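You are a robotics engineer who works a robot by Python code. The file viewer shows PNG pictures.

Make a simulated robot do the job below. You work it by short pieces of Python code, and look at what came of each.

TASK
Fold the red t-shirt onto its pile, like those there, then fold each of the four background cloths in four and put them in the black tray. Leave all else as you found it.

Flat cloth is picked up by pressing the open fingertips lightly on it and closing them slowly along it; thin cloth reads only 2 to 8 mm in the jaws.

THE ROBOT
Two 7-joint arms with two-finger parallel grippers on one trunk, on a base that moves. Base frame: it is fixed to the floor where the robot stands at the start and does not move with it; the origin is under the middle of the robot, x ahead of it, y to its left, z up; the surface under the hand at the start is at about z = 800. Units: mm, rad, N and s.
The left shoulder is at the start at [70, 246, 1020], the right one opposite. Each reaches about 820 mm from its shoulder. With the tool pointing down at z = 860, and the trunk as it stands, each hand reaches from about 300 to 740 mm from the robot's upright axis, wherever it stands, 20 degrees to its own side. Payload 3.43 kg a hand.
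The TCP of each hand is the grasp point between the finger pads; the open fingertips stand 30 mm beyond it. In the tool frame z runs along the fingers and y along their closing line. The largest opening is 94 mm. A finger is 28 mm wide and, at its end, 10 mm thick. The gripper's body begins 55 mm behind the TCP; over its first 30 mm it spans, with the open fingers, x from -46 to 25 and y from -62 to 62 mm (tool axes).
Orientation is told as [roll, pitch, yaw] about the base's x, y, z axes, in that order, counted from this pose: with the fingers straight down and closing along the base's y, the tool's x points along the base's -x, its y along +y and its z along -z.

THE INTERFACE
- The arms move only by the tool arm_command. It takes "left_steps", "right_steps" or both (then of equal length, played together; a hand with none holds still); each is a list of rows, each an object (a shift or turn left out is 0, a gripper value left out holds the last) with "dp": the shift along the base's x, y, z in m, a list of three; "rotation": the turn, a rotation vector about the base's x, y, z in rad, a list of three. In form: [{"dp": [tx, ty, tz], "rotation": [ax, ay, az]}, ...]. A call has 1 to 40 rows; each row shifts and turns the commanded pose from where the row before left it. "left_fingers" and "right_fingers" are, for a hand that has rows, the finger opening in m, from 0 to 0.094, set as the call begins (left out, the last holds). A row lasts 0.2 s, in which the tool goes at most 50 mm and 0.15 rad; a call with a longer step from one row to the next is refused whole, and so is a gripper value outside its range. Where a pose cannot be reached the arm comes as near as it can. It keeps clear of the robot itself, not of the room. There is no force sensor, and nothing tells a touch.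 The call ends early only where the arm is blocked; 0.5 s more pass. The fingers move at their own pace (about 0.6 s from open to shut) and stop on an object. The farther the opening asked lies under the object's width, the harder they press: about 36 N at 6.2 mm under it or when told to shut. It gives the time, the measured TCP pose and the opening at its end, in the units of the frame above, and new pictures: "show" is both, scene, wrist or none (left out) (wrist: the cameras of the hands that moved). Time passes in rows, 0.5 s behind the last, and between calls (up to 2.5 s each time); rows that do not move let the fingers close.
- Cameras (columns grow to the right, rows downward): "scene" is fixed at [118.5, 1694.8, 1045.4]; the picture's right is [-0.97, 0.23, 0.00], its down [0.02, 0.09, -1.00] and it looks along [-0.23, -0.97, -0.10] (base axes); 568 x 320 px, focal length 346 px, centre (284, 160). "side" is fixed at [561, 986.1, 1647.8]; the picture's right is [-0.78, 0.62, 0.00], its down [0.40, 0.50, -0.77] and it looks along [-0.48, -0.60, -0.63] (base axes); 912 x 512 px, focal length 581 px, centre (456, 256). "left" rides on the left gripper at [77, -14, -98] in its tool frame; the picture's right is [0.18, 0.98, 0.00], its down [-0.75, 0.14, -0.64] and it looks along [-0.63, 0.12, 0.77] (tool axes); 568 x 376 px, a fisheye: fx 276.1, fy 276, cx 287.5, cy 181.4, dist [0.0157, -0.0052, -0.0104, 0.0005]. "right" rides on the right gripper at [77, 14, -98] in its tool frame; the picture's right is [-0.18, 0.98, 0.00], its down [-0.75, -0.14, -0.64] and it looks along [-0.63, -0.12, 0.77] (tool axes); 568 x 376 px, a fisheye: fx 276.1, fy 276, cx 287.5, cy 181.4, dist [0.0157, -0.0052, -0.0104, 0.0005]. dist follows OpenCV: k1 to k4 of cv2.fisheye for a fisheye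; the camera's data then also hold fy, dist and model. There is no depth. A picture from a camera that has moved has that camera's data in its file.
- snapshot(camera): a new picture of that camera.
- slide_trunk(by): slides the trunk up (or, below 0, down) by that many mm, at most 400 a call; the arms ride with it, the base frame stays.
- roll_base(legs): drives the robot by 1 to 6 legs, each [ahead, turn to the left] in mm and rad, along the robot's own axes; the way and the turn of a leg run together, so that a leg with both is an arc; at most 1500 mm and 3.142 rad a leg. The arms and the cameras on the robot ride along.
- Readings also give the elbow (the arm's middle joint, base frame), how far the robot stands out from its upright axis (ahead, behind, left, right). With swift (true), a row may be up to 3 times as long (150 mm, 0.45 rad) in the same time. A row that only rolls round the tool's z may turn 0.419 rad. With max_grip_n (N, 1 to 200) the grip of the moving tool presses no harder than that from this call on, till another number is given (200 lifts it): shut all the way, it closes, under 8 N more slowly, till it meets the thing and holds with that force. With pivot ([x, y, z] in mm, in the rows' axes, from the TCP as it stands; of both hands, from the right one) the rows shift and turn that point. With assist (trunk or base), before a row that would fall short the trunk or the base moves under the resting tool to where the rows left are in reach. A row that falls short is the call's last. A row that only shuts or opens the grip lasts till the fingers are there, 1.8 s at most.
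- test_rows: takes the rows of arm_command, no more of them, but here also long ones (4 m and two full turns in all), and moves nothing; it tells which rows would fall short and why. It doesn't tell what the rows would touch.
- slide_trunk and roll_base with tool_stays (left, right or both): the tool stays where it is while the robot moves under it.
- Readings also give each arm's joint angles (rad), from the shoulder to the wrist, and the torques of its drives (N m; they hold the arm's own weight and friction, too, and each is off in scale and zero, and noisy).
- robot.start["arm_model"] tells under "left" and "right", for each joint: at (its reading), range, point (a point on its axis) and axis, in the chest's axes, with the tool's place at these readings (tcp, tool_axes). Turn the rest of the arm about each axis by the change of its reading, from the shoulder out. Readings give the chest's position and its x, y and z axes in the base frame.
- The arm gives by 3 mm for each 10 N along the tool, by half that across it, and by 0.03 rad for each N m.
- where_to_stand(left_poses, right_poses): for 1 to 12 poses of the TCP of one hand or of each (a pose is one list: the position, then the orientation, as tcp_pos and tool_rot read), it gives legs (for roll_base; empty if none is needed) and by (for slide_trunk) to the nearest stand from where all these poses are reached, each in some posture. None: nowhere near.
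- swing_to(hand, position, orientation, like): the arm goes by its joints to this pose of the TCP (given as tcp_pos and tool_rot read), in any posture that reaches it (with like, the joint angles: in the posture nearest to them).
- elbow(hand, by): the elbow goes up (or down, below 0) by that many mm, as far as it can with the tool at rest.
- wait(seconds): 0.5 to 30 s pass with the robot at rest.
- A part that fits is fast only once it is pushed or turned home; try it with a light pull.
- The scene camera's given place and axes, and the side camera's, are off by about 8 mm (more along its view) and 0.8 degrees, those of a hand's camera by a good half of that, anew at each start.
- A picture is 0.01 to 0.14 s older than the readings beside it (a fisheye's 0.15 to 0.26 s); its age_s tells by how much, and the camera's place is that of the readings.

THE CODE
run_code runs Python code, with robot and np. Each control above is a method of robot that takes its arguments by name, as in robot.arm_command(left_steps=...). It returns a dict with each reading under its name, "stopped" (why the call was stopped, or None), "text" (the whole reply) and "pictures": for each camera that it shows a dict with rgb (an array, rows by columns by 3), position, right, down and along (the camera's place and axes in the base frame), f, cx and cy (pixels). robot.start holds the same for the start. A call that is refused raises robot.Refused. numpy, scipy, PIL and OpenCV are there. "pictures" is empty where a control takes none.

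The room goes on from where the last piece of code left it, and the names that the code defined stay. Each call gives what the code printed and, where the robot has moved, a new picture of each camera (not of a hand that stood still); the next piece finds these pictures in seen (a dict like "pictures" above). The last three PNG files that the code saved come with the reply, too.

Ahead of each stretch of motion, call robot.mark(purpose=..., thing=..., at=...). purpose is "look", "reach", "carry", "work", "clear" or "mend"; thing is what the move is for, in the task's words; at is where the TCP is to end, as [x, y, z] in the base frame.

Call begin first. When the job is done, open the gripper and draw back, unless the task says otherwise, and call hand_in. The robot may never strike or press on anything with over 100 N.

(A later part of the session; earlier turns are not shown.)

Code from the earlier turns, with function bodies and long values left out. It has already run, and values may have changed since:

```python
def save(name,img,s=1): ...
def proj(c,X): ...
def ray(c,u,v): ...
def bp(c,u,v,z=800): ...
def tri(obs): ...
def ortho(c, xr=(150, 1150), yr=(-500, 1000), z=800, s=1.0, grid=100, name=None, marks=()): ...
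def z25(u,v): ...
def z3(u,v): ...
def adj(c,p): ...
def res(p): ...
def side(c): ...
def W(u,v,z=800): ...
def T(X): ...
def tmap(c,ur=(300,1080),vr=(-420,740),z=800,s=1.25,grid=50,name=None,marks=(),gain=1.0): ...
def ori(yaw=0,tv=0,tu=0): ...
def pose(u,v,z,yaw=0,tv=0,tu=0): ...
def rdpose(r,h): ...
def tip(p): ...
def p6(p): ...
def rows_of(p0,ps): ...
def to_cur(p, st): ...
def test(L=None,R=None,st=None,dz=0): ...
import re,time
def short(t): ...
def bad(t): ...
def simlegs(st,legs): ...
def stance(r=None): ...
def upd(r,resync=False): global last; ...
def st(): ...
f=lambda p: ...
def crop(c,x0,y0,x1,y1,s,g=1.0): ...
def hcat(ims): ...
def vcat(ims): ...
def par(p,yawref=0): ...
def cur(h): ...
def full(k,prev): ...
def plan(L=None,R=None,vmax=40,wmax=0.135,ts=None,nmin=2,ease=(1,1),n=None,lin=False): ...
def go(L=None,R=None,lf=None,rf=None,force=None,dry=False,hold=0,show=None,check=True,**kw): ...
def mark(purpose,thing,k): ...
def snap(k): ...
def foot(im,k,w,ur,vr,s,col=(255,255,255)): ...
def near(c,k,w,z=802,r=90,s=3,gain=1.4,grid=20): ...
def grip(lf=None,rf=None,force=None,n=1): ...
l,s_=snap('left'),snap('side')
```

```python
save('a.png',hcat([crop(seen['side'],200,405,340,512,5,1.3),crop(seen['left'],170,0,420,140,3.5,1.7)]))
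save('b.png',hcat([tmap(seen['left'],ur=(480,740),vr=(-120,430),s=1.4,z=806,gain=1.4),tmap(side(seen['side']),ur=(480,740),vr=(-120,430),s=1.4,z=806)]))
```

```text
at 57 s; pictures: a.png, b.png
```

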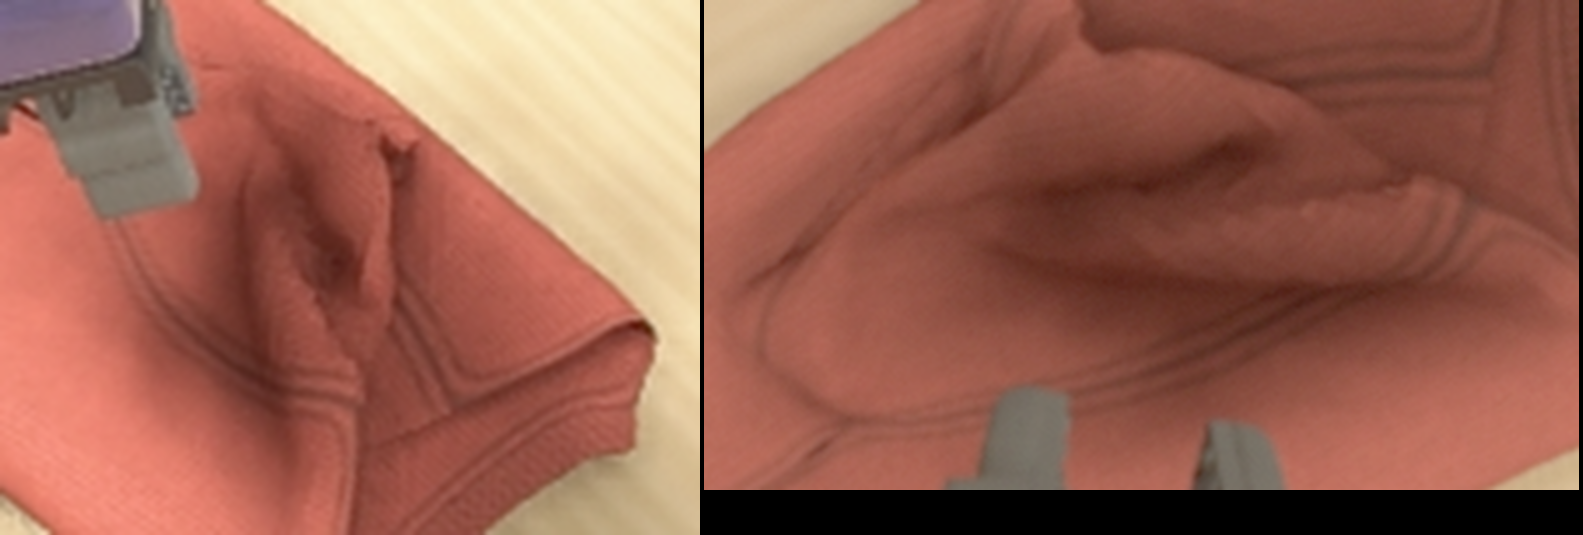

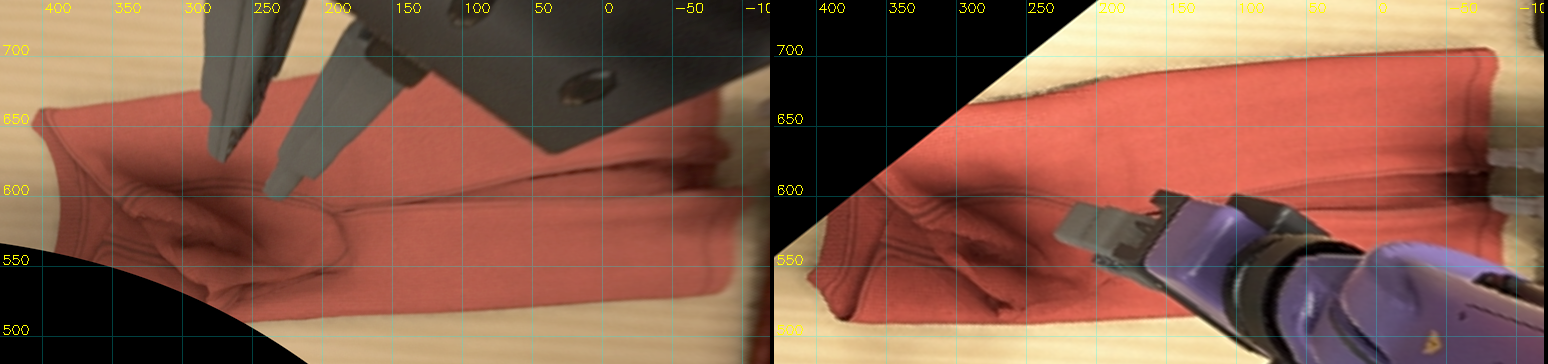

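```python
lA=seen['left']; sA=side(seen['side'])
print(T(tri([(sA,277.6,448),(lA,311.7,17)])[0]),T(tri([(sA,271,479),(lA,380,55)])[0]))
mark('mend','red t-shirt (lay the far fold again)',(535,283,811,38))
go([(555,275,872,5),(535,283,850,38)],None,lf=30,vmax=25)
st()
l,s_=snap('left'),snap('side')
save('a.png',hcat([near(l,(535,283,811,38),30,z=813,r=70,s=4.5,gain=1.6),crop(l,170,0,420,180,3.5,1.7)]))
```

```text
[542.99 299.86 826.51] [582.88 334.03 826.86]
left tip [536.8 284.9 853.4] cmd [535. 283. 850.] rot err 0.004 grip 29.8 q [ 1.92  0.48  0.52  2.39  0.84  0.89 -0.76]
right tip [621.9 -54.9 845.7] cmd [622. -57. 845.] rot err 0.002 grip 19.8 q [ 2.08  0.3   0.33  2.11 -1.24 -0.52 -0.14]
stance [269.02 128.42   0.  ] chest z 1258.1 stopped None t 59.9
at 60 s; pictures: scene, left, side, a.png
```

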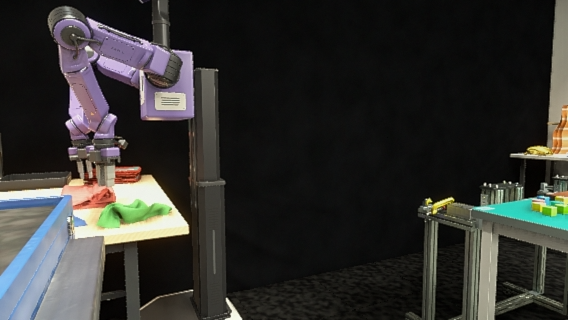

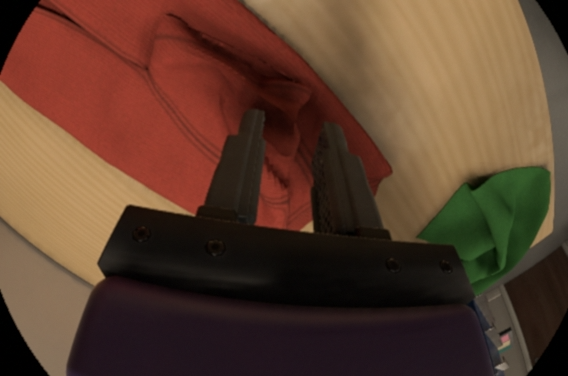

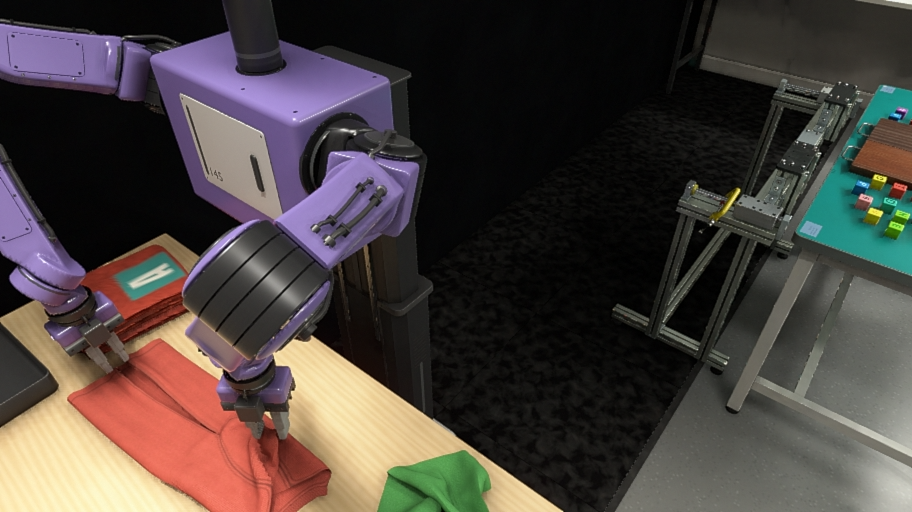

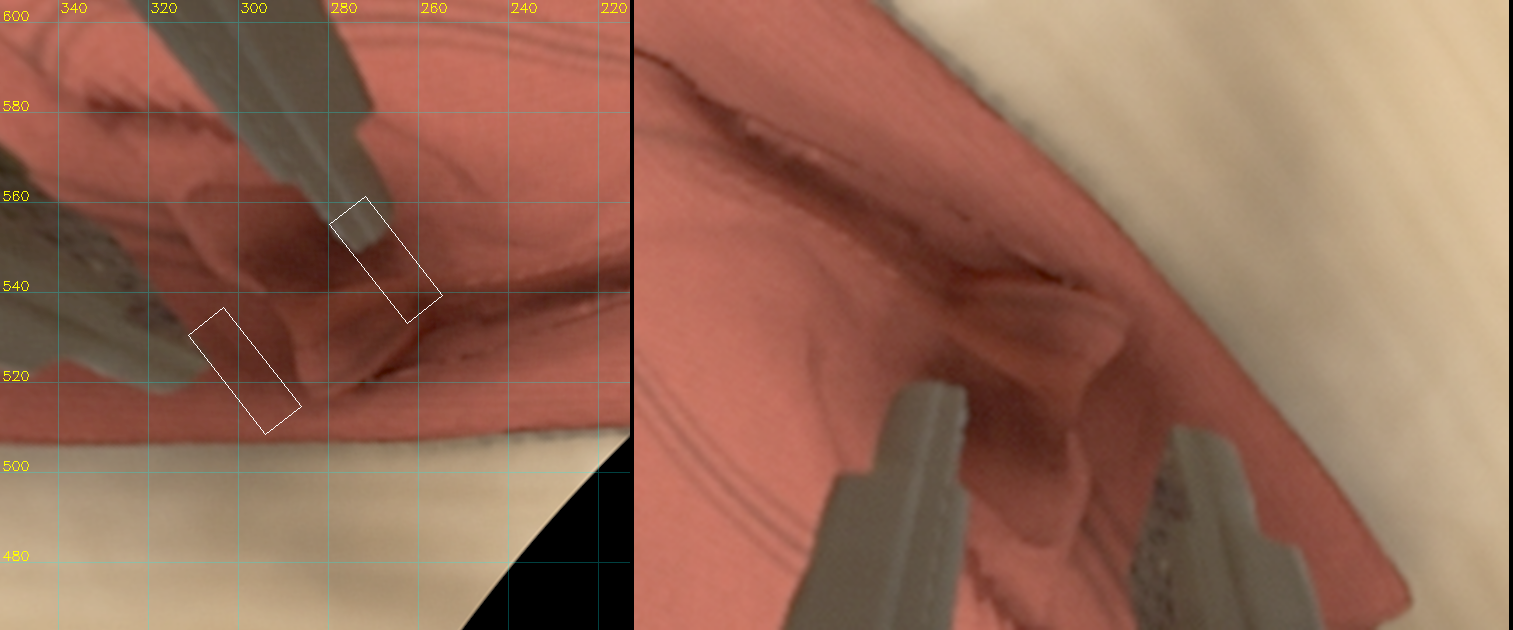

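```python
go([(529,277,808,38)],None,vmax=16)
grip(0,None,30); st()
go([(545,282,845,38)],None,vmax=16); st()
l,s_=snap('left'),snap('side')
save('a.png',hcat([crop(s_,200,380,340,512,4,1.3),crop(l,170,0,420,200,3,1.7)]))
```

```text
left tip [530.  277.4 810. ] cmd [529. 277. 808.] rot err 0.006 grip 3.7 q [ 1.77  0.42  0.52  2.29  0.72  0.88 -0.67]
right tip [621.8 -55.  845.6] cmd [622. -57. 845.] rot err 0.002 grip 19.8 q [ 2.08  0.3   0.33  2.11 -1.24 -0.52 -0.14]
stance [269.02 128.42   0.  ] chest z 1258.1 stopped None t 62.3
left tip [546.9 283.4 849.5] cmd [545. 282. 845.] rot err 0.006 grip 3.7 q [ 1.92  0.47  0.52  2.35  0.88  0.86 -0.78]
right tip [621.7 -55.  845.6] cmd [622. -57. 845.] rot err 0.002 grip 19.8 q [ 2.08  0.3   0.33  2.11 -1.24 -0.52 -0.14]
stance [269.02 128.42   0.  ] chest z 1258.1 stopped None t 63.5
at 64 s; pictures: scene, left, side, a.png
```

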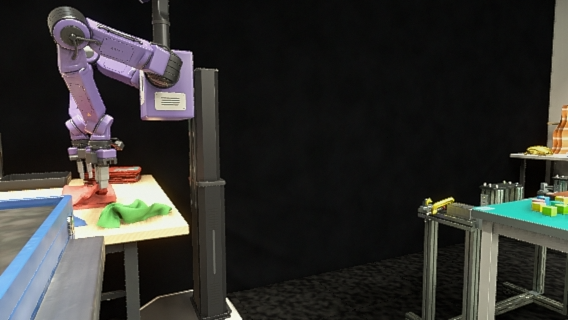

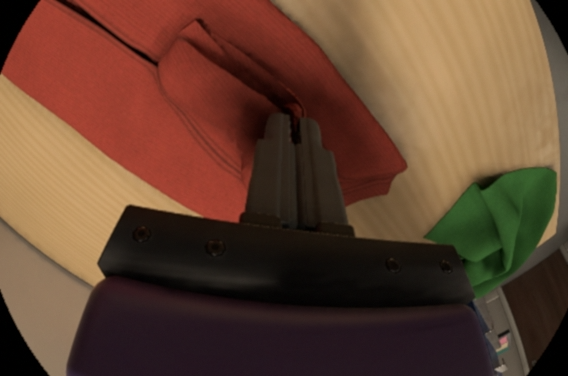

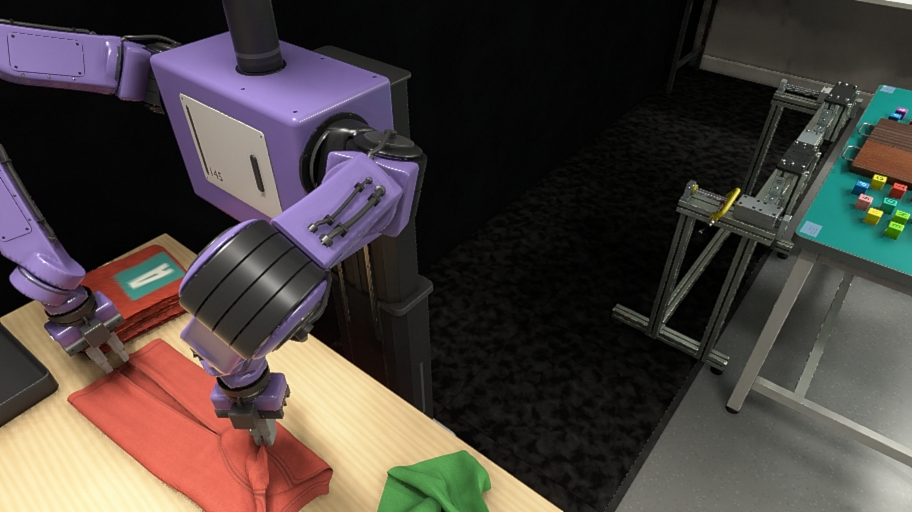

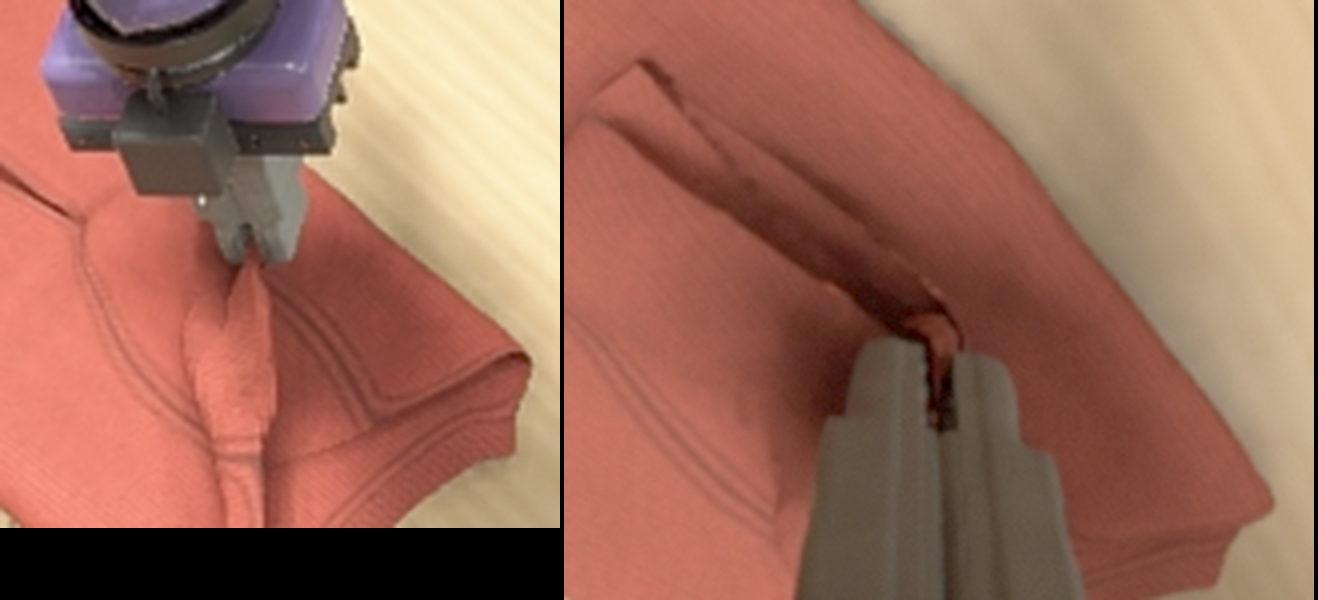

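```python
go([(600,290,915,45),(690,295,960,55),(778,298,928,55)],None,vmax=28); st()
l,s_=snap('left'),snap('side')
save('a.png',hcat([tmap(l,ur=(480,820),vr=(-120,430),s=1.4,z=804,gain=1.4),tmap(s_,ur=(480,820),vr=(-120,430),s=1.4,z=804)]))
```

```text
left tip [778.9 298.6 928.7] cmd [778. 298. 928.] rot err 0.007 grip 3.7 q [ 1.98  0.49  0.72  1.69  1.65  1.07 -1.57]
right tip [621.8 -55.  845.6] cmd [622. -57. 845.] rot err 0.002 grip 19.8 q [ 2.08  0.3   0.33  2.11 -1.24 -0.52 -0.14]
stance [269.02 128.42   0.  ] chest z 1258.1 stopped None t 66.8
at 67 s; pictures: scene, left, side, a.png
```

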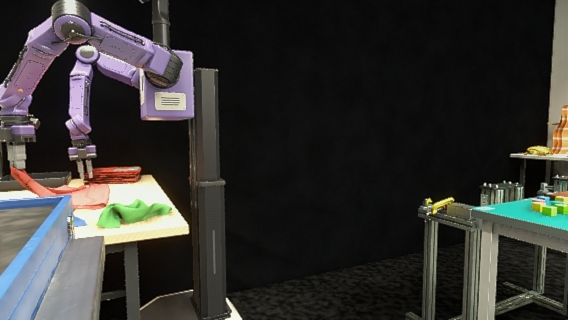

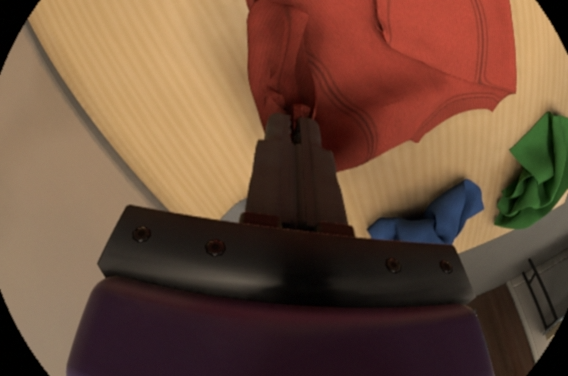

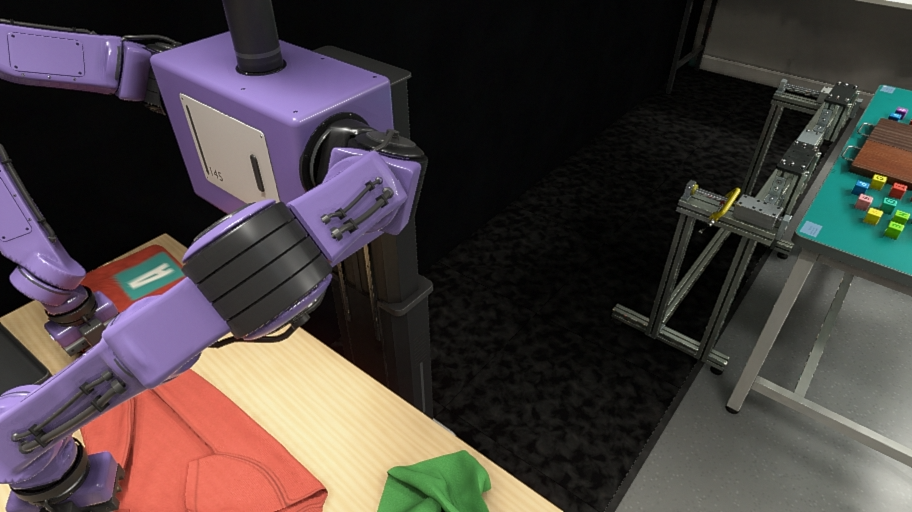

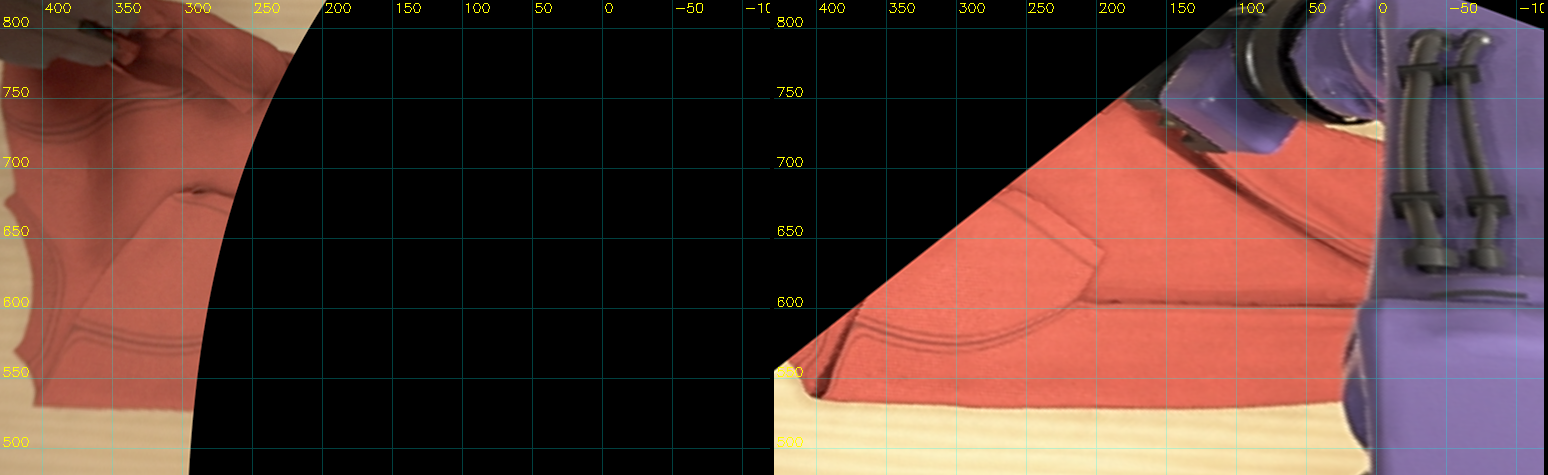

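```python
go([(715,299,938,52),(645,300,890,45),(583,301,820,38)],None,vmax=22); st()
l,s_=snap('left'),snap('side')
save('a.png',hcat([tmap(l,ur=(480,780),vr=(-120,440),s=1.4,z=806,gain=1.4),tmap(s_,ur=(480,780),vr=(-120,440),s=1.4,z=806)]))
```

```text
left tip [584.  302.9 820.6] cmd [583. 301. 820.] rot err 0.005 grip 3.5 q [ 1.87  0.5   0.49  2.21  0.95  0.8  -0.93]
right tip [621.9 -54.9 845.6] cmd [622. -57. 845.] rot err 0.002 grip 19.8 q [ 2.08  0.3   0.33  2.11 -1.24 -0.52 -0.14]
stance [269.02 128.42   0.  ] chest z 1258.1 stopped None t 70.4
at 71 s; pictures: scene, left, side, a.png
```

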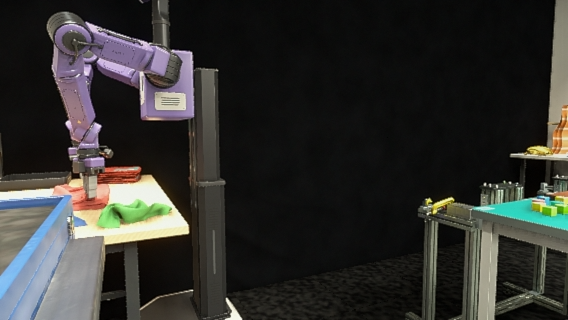

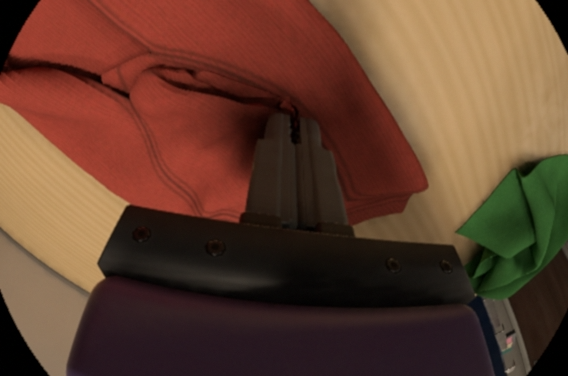

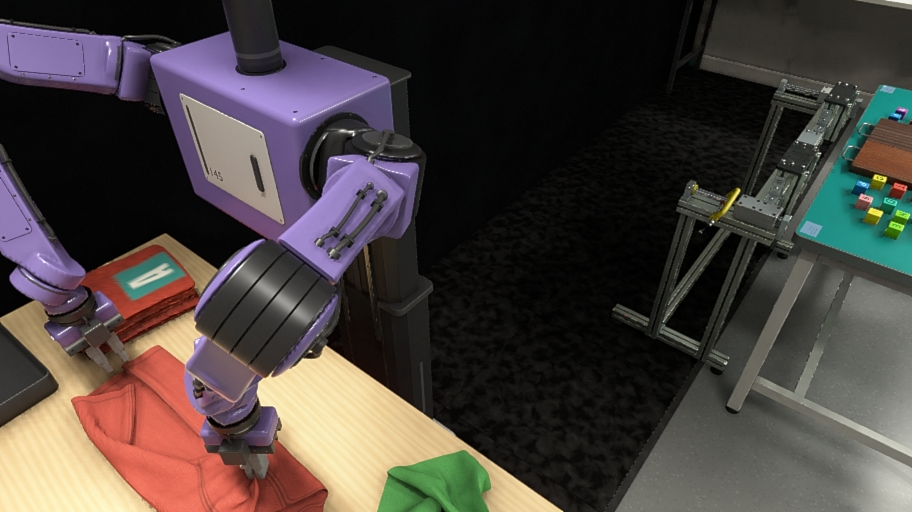

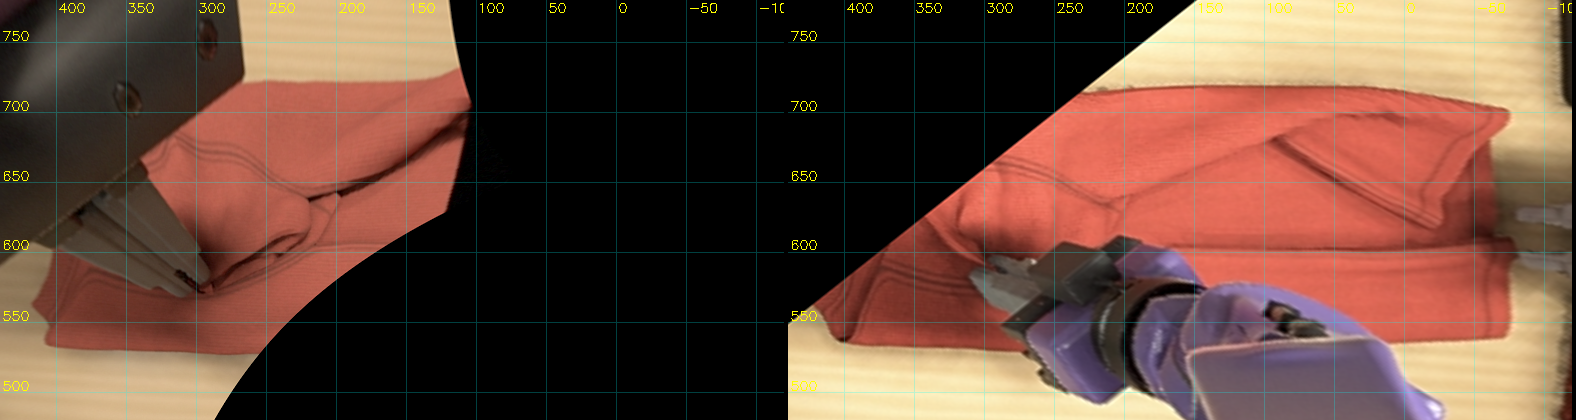

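```python
r_=snap('right')
save('a.png',hcat([tmap(r_,ur=(510,750),vr=(-110,150),s=3,z=806,gain=1.5,grid=20),crop(r_,130,20,440,260,3,1.6)]))
save('b.png',crop(s_,60,335,340,512,5,1.1))
```

```text
at 71 s; pictures: a.png, b.png
```

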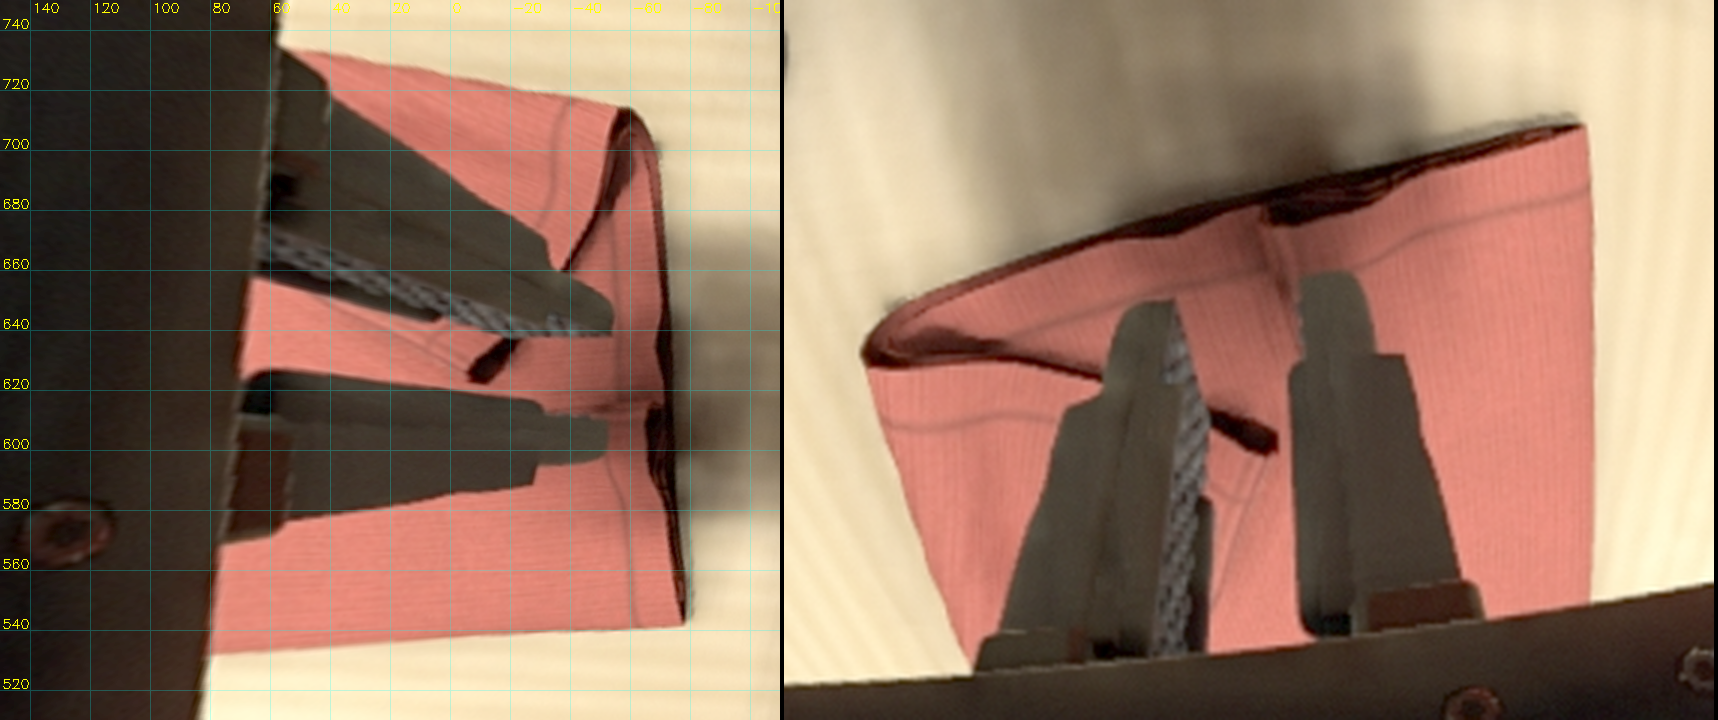

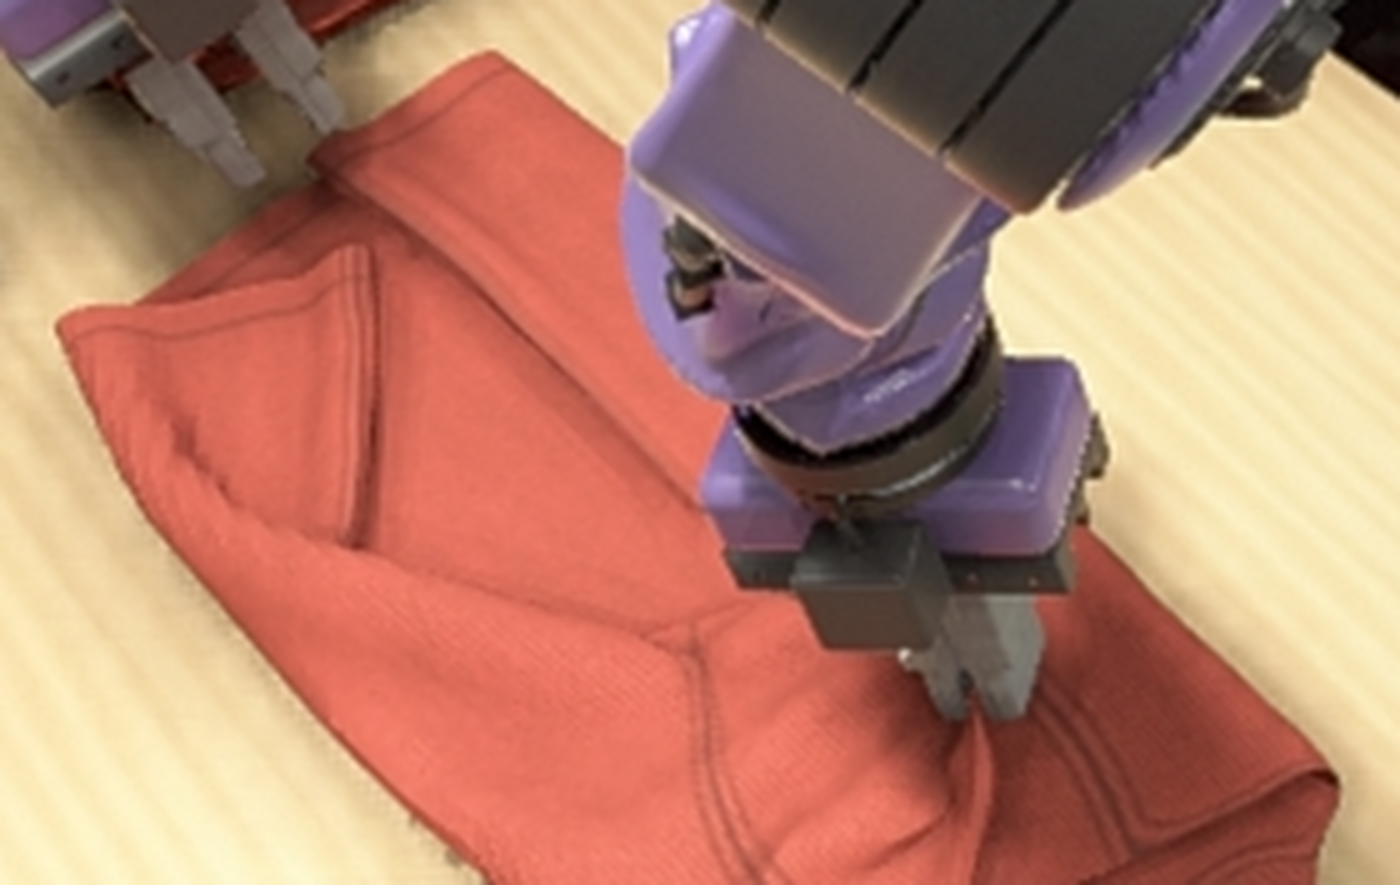

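```python
mark('mend','red t-shirt (straighten the far flap)',(640,-53,812,90))
go(None,[(630,-15,835,90,0),(633,-2,805.5,90,0)],rf=28,vmax=18)
grip(None,0,30); st()
go(None,[(645,-20,830),(662,-50,842)],vmax=14); st()
r_,s_=snap('right'),snap('side')
save('a.png',hcat([tmap(s_,ur=(480,780),vr=(-120,440),s=1.6,z=806),crop(r_,130,20,440,260,2,1.6)]))
```

```text
left tip [583.9 303.1 820.4] cmd [583. 301. 820.] rot err 0.005 grip 3.5 q [ 1.86  0.5   0.49  2.21  0.94  0.8  -0.92]
right tip [634.4   0.2 804.9] cmd [633.   -2.  805.5] rot err 0.003 grip 2.5 q [ 1.96  0.02  0.35  1.99 -1.49 -0.39  0.23]
stance [269.02 128.42   0.  ] chest z 1256.8 stopped None t 73.4
left tip [584.  303.1 820.4] cmd [583. 301. 820.] rot err 0.005 grip 3.5 q [ 1.87  0.5   0.49  2.21  0.95  0.8  -0.93]
right tip [661.7 -47.7 842.8] cmd [662. -50. 842.] rot err 0.003 grip 2.5 q [ 2.06  0.25  0.33  2.03 -1.29 -0.48 -0.1 ]
stance [269.02 128.42   0.  ] chest z 1256.4 stopped None t 75.1
at 75 s; pictures: scene, right, side, a.png
```

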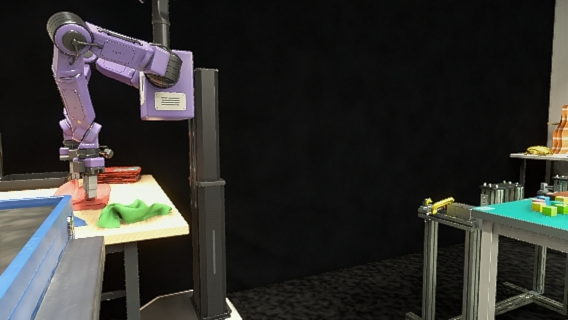

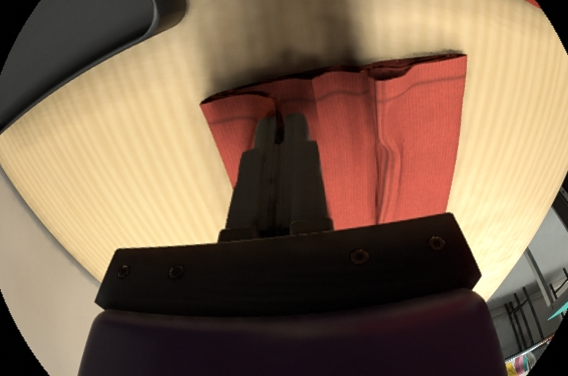

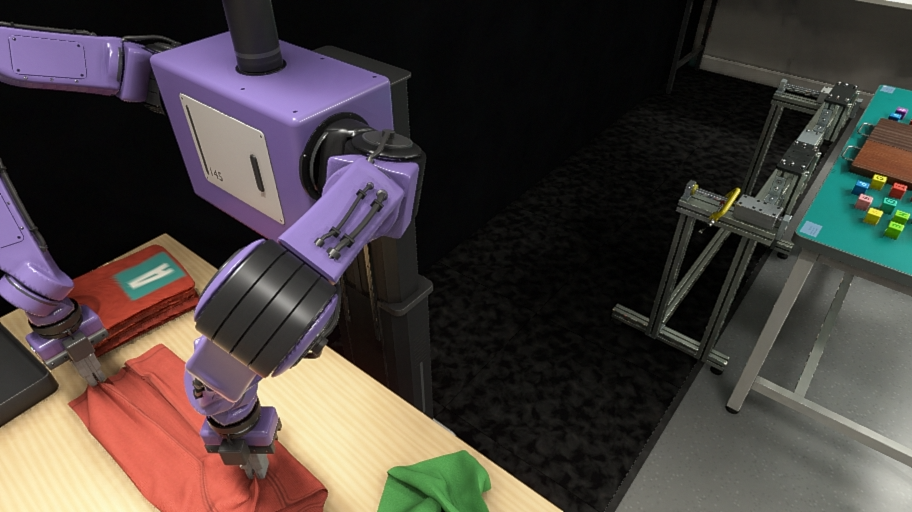

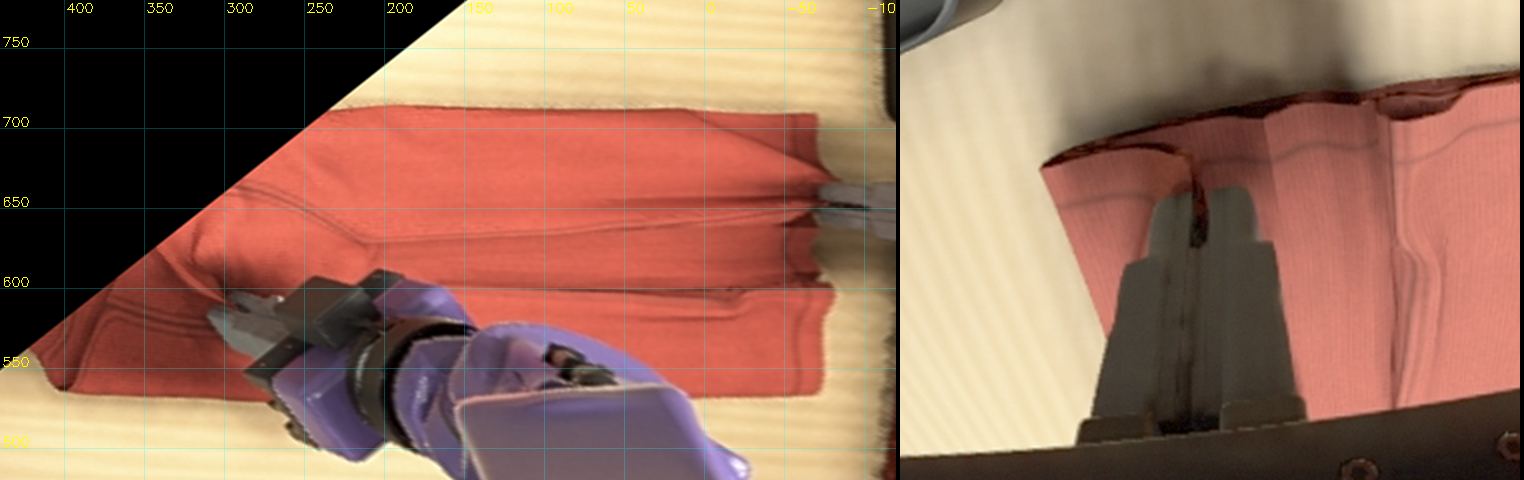

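```python
go([(581,301,817,38)],[(650,-51,813,90,-8)],vmax=14)
mark('clear','red t-shirt',(590,310,870,20))
grip(20,20)
go([(581,303,845,36),(600,320,885,20)],[(646,-52,842,88,-4),(620,-60,885,60,0)],vmax=24); st()
l,r_,s_=snap('left'),snap('right'),snap('side')
save('a.png',vcat([hcat([tmap(l,ur=(480,780),vr=(-120,440),s=1.4,z=806,gain=1.4),tmap(r_,ur=(480,780),vr=(-120,440),s=1.4,z=806,gain=1.2)]),tmap(s_,ur=(480,780),vr=(-120,440),s=1.4,z=806)]))
```

```text
left tip [600.7 321.1 886.6] cmd [600. 320. 885.] rot err 0.007 grip 19.4 q [ 2.16  0.55  0.41  2.32  1.23  0.74 -1.45]
right tip [619.9 -57.9 885.4] cmd [620. -60. 885.] rot err 0.002 grip 19.5 q [ 2.31  0.06  0.2   2.25 -1.17 -0.23  0.33]
stance [269.02 128.42   0.  ] chest z 1256.6 stopped None t 79.0
at 79 s; pictures: scene, right, left, side, a.png
```

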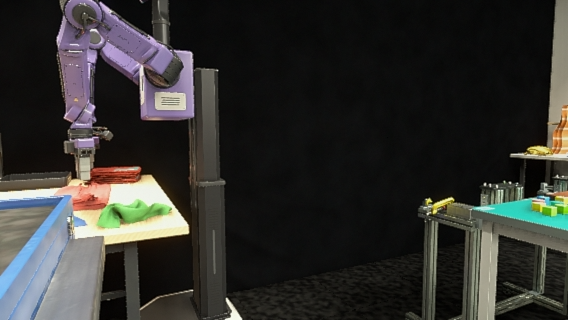

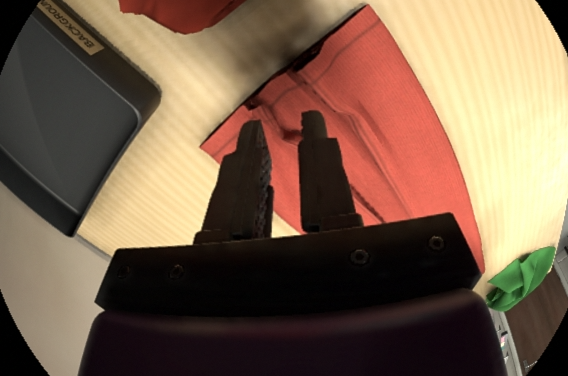

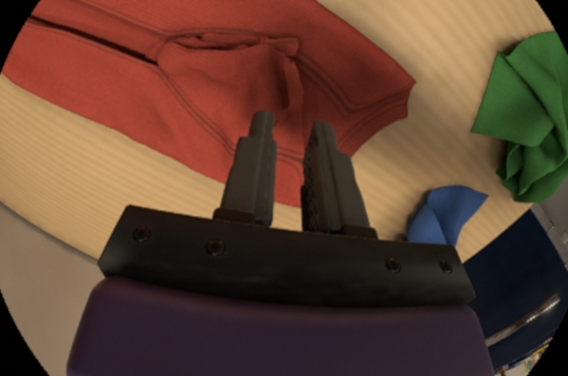

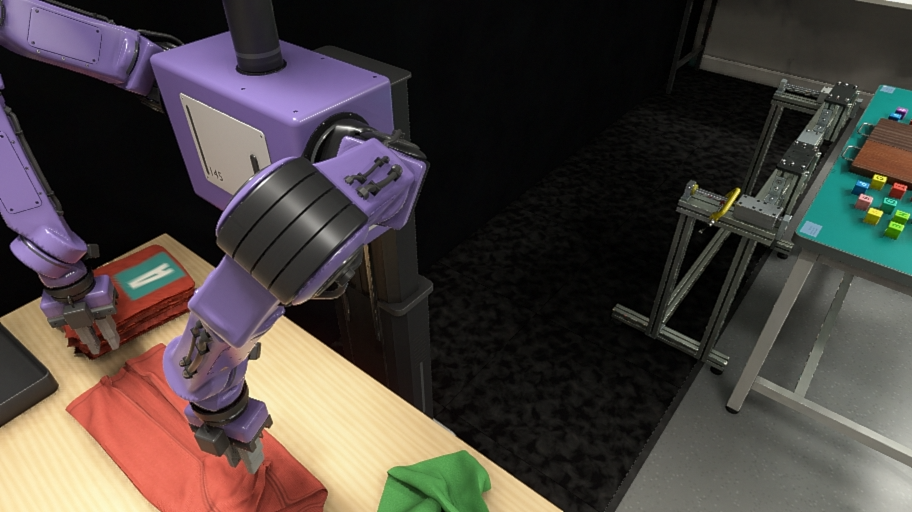

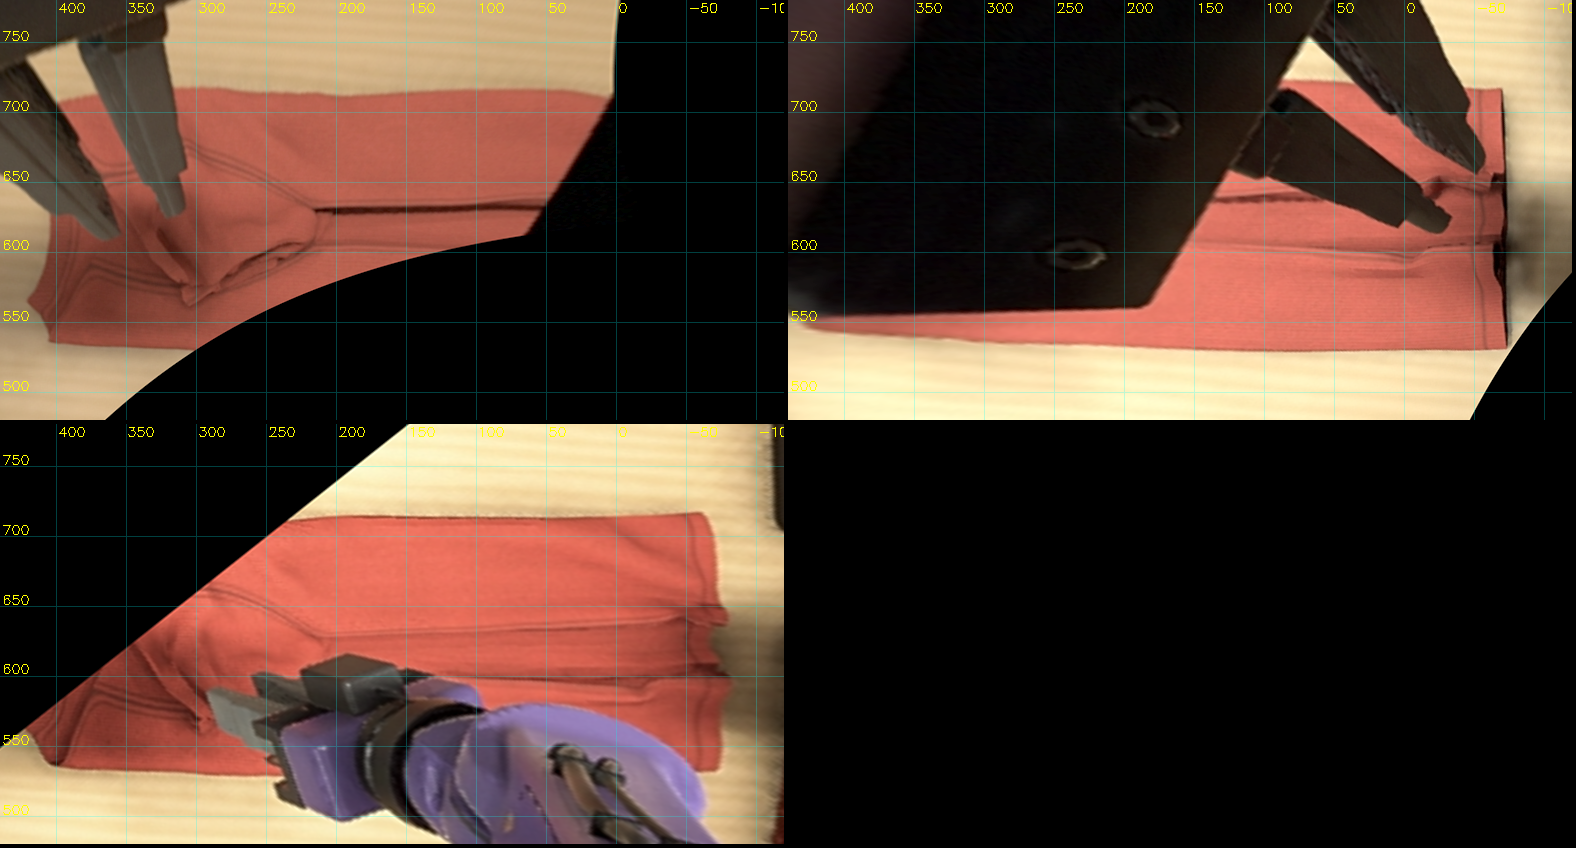

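```python
def seq(uL,uR,yl,yr,t0=0,t1=30,sp=0):
    K=[(385,880,t0),(385,803,t0),(330,880,t0*.6+t1*.1),(250,960,t0*.3+t1*.3),(170,1010,t1*.5),(60,930,t1*.8),(-50,820,t1)]
    return [pose(uL,v,z,yl,-sp,t) for v,z,t in K],[pose(uR,v,z,yr,sp*0,t) for v,z,t in K]
for yl,yr in[(0,0),(45,-45),(45,0),(90,0),(90,90),(135,0),(170,0),(20,20),(45,45),(-20,-20)]:
    A,B=seq(697,549,yl,yr)
    A=[pose(700,350,900,yl/2)]+A; B=[pose(550,100,900,yr)]+B
    print(yl,yr,short(test(A,B)))
```

```text
0 0 left hand would fall short: row 8 (row 8: the arm would meet the robot's body; short by 121.0 mm and 0.087 rad; no clear posture reaches the last pose | right hand would fall short: row 2, 3, 4 (row 2: the arm would meet the robot's body; short by 42.0 mm and 0.0 rad; another posture of the arm reaches
45 -45 left hand would fall short: row 8 (row 8: the arm would meet the robot's body; short by 119.0 mm and 0.087 rad; no clear posture reaches the last pose | right hand would fall short: row 2, 3, 4 (row 2: the arm would meet the robot's body; short by 79.0 mm and 0.0 rad; another posture of the arm reaches
45 0 left hand would fall short: row 8 (row 8: the arm would meet the robot's body; short by 121.0 mm and 0.087 rad; no clear posture reaches the last pose | right hand would fall short: row 2, 3, 4 (row 2: the arm would meet the robot's body; short by 42.0 mm and 0.0 rad; another posture of the arm reaches
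90 0 left hand would fall short: row 8 (row 8: the arm would meet the robot's body; short by 121.0 mm and 0.087 rad; no clear posture reaches the last pose | right hand would fall short: row 2, 3, 4 (row 2: the arm would meet the robot's body; short by 42.0 mm and 0.0 rad; another posture of the arm reaches
90 90 left hand would fall short: row 8 (row 8: the arm would meet the robot's body; short by 117.0 mm and 0.07 rad; no clear posture reaches the last pose  | right hand would fall short: row 2, 3, 4 (row 2: the arm would meet the robot's body; short by 54.0 mm and 0.0 rad; another posture of the arm reaches
135 0 left hand would fall short: row 8 (row 8: the arm would meet the robot's body; short by 119.0 mm and 0.087 rad; no clear posture reaches the last pose | right hand would fall short: row 2, 3, 4 (row 2: the arm would meet the robot's body; short by 42.0 mm and 0.0 rad; another posture of the arm reaches
170 0 left hand would fall short: row 8 (row 8: the arm would meet the robot's body; short by 118.0 mm and 0.087 rad; no clear posture reaches the last pose | right hand would fall short: row 2, 3, 4 (row 2: the arm would meet the robot's body; short by 38.0 mm and 0.0 rad; another posture of the arm reaches
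20 20 left hand would fall short: row 8 (row 8: the arm would meet the robot's body; short by 118.0 mm and 0.087 rad; no clear posture reaches the last pose | right hand would fall short: row 2, 3, 4 (row 2: the arm would meet the robot's body; short by 42.0 mm and 0.0 rad; another posture of the arm reaches
45 45 left hand would fall short: row 8 (row 8: the arm would meet the robot's body; short by 119.0 mm and 0.087 rad; no clear posture reaches the last pose | right hand would fall short: row 2, 3, 4 (row 2: the arm would meet the robot's body; short by 42.0 mm and 0.0 rad; another posture of the arm reaches
-20 -20 left hand would fall short: row 8 (row 8: the arm would meet the robot's body; short by 118.0 mm and 0.087 rad; no clear posture reaches the last pose | right hand would fall short: row 2, 3, 4 (row 2: the arm would meet the robot's body; short by 46.0 mm and 0.0 rad; another posture of the arm reaches
at 79 s; pictures: scene, side
```

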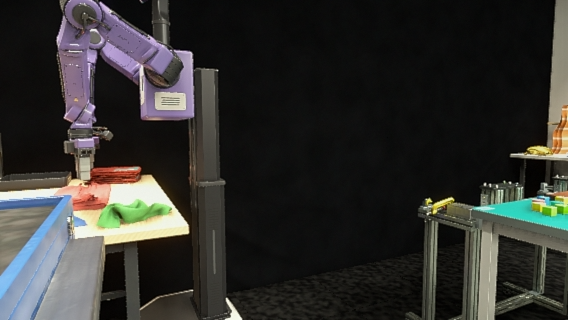

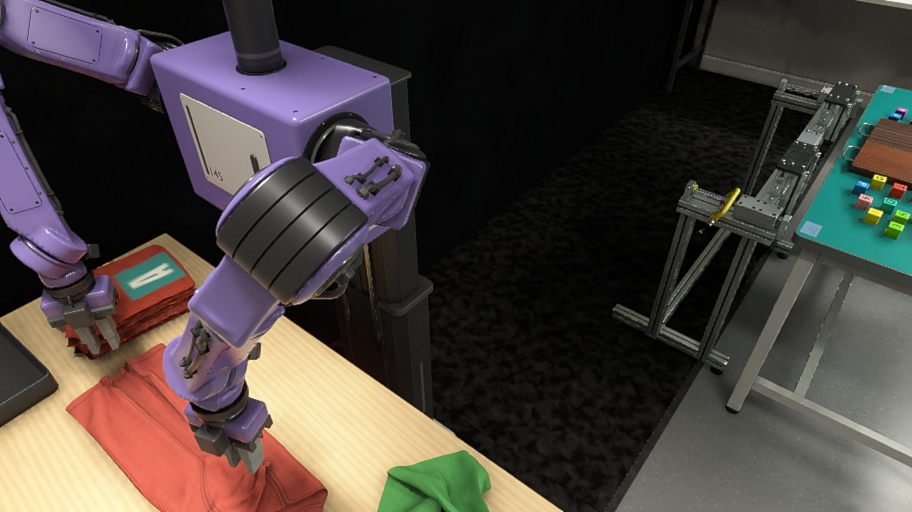

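```python
def why(t):
    return [(h,s.strip(),w[:28],d) for h,s,w,d in re.findall(r'(left|right) hand would fall short: row ([\d, ]+) \(row \d+: ([^;]+); short by ([\d.]+)',t)] or 'ok'
for dz in(0,-100):
 for stn in[(269,128,0),(230,128,0),(190,128,0),(230,128,.15),(200,160,0)]:
  for t0,t1 in[(0,0),(15,0),(15,15)]:
    A,B=seq(697,549,30,0,t0,t1)
    A=[pose(700,350,900,15)]+A; B=[pose(570,100,900,0)]+B
    print(dz,stn,t0,t1,why(test(A,B,stn,dz)))
```

```text
0 (269, 128, 0) 0 0 [('left', '8', 'the arm would meet the robot', '18.0'), ('right', '2, 3, 4', 'the arm would meet the robot', '43.0')]
0 (269, 128, 0) 15 0 [('left', '8', 'the arm would meet the robot', '17.0'), ('right', '3', 'the arm would meet the robot', '8.0')]
0 (269, 128, 0) 15 15 [('left', '8', 'the arm would meet the robot', '74.0'), ('right', '3', 'the arm would meet the robot', '8.0')]
0 (230, 128, 0) 0 0 [('left', '8', 'the arm would meet the robot', '38.0'), ('right', '2, 3, 4', 'the arm would meet the robot', '42.0')]
0 (230, 128, 0) 15 0 [('left', '8', 'the arm would meet the robot', '37.0'), ('right', '3', 'the arm would meet the robot', '10.0')]
0 (230, 128, 0) 15 15 [('left', '8', 'the arm would meet the robot', '90.0'), ('right', '3', 'the arm would meet the robot', '10.0')]
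0 (190, 128, 0) 0 0 [('left', '8', 'the arm would meet the robot', '61.0'), ('right', '2, 3, 4', 'the arm would meet the robot', '45.0')]
0 (190, 128, 0) 15 0 [('left', '8', 'the arm would meet the robot', '61.0'), ('right', '3', 'the arm would meet the robot', '29.0')]
0 (190, 128, 0) 15 15 [('left', '8', 'the arm would meet the robot', '113.0'), ('right', '3', 'the arm would meet the robot', '29.0')]
0 (230, 128, 0.15) 0 0 [('left', '8', 'the arm would meet the robot', '94.0'), ('right', '3', 'the arm would meet the robot', '35.0')]
0 (230, 128, 0.15) 15 0 [('left', '8', 'the arm would meet the robot', '94.0')]
0 (230, 128, 0.15) 15 15 [('left', '8', 'the arm would meet the robot', '146.0')]
0 (200, 160, 0) 0 0 [('left', '8', 'the arm would meet the robot', '86.0'), ('right', '2, 3', 'the arm would meet the robot', '12.0')]
0 (200, 160, 0) 15 0 [('left', '8', 'the arm would meet the robot', '86.0')]
0 (200, 160, 0) 15 15 [('left', '8', 'the arm would meet the robot', '135.0')]
-100 (269, 128, 0) 0 0 [('right', '2, 3, 4, 8', 'joint 2 at its end (1 is at ', '28.0')]
-100 (269, 128, 0) 15 0 [('right', '8', 'joint 4 at its end (1 is at ', '86.0')]
-100 (269, 128, 0) 15 15 [('left', '8', 'joint 2 at its end (1 is at ', '40.0'), ('right', '7, 8', 'joint 4 at its end (1 is at ', '9.0')]
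-100 (230, 128, 0) 0 0 [('right', '2, 3', 'the arm would meet the robot', '27.0')]
-100 (230, 128, 0) 15 0 ok
-100 (230, 128, 0) 15 15 [('left', '8', 'joint 2 at its end (1 is at ', '59.0')]
-100 (190, 128, 0) 0 0 [('left', '8', 'the arm would meet the robot', '23.0'), ('right', '2, 3, 4', 'joint 2 at its end (1 is at ', '28.0')]
-100 (190, 128, 0) 15 0 [('left', '8', 'the arm would meet the robot', '22.0')]
-100 (190, 128, 0) 15 15 [('left', '8', 'joint 2 at its end (1 is at ', '85.0')]
-100 (230, 128, 0.15) 0 0 [('left', '8', 'the arm would meet the robot', '62.0'), ('right', '8', 'joint 4 at its end (1 is at ', '98.0')]
-100 (230, 128, 0.15) 15 0 [('left', '8', 'the arm would meet the robot', '62.0'), ('right', '8', 'joint 4 at its end (1 is at ', '98.0')]
-100 (230, 128, 0.15) 15 15 [('left', '8', 'joint 2 at its end (1 is at ', '124.0'), ('right', '7, 8', 'joint 4 at its end (1 is at ', '16.0')]
-100 (200, 160, 0) 0 0 [('left', '8', 'the arm would meet the robot', '51.0'), ('right', '3', 'the arm would meet the robot', '29.0')]
-100 (200, 160, 0) 15 0 [('left', '8', 'the arm would meet the robot', '51.0')]
-100 (200, 160, 0) 15 15 [('left', '8', 'joint 2 at its end (1 is at ', '115.0')]
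at 79 s; pictures: scene, side
```

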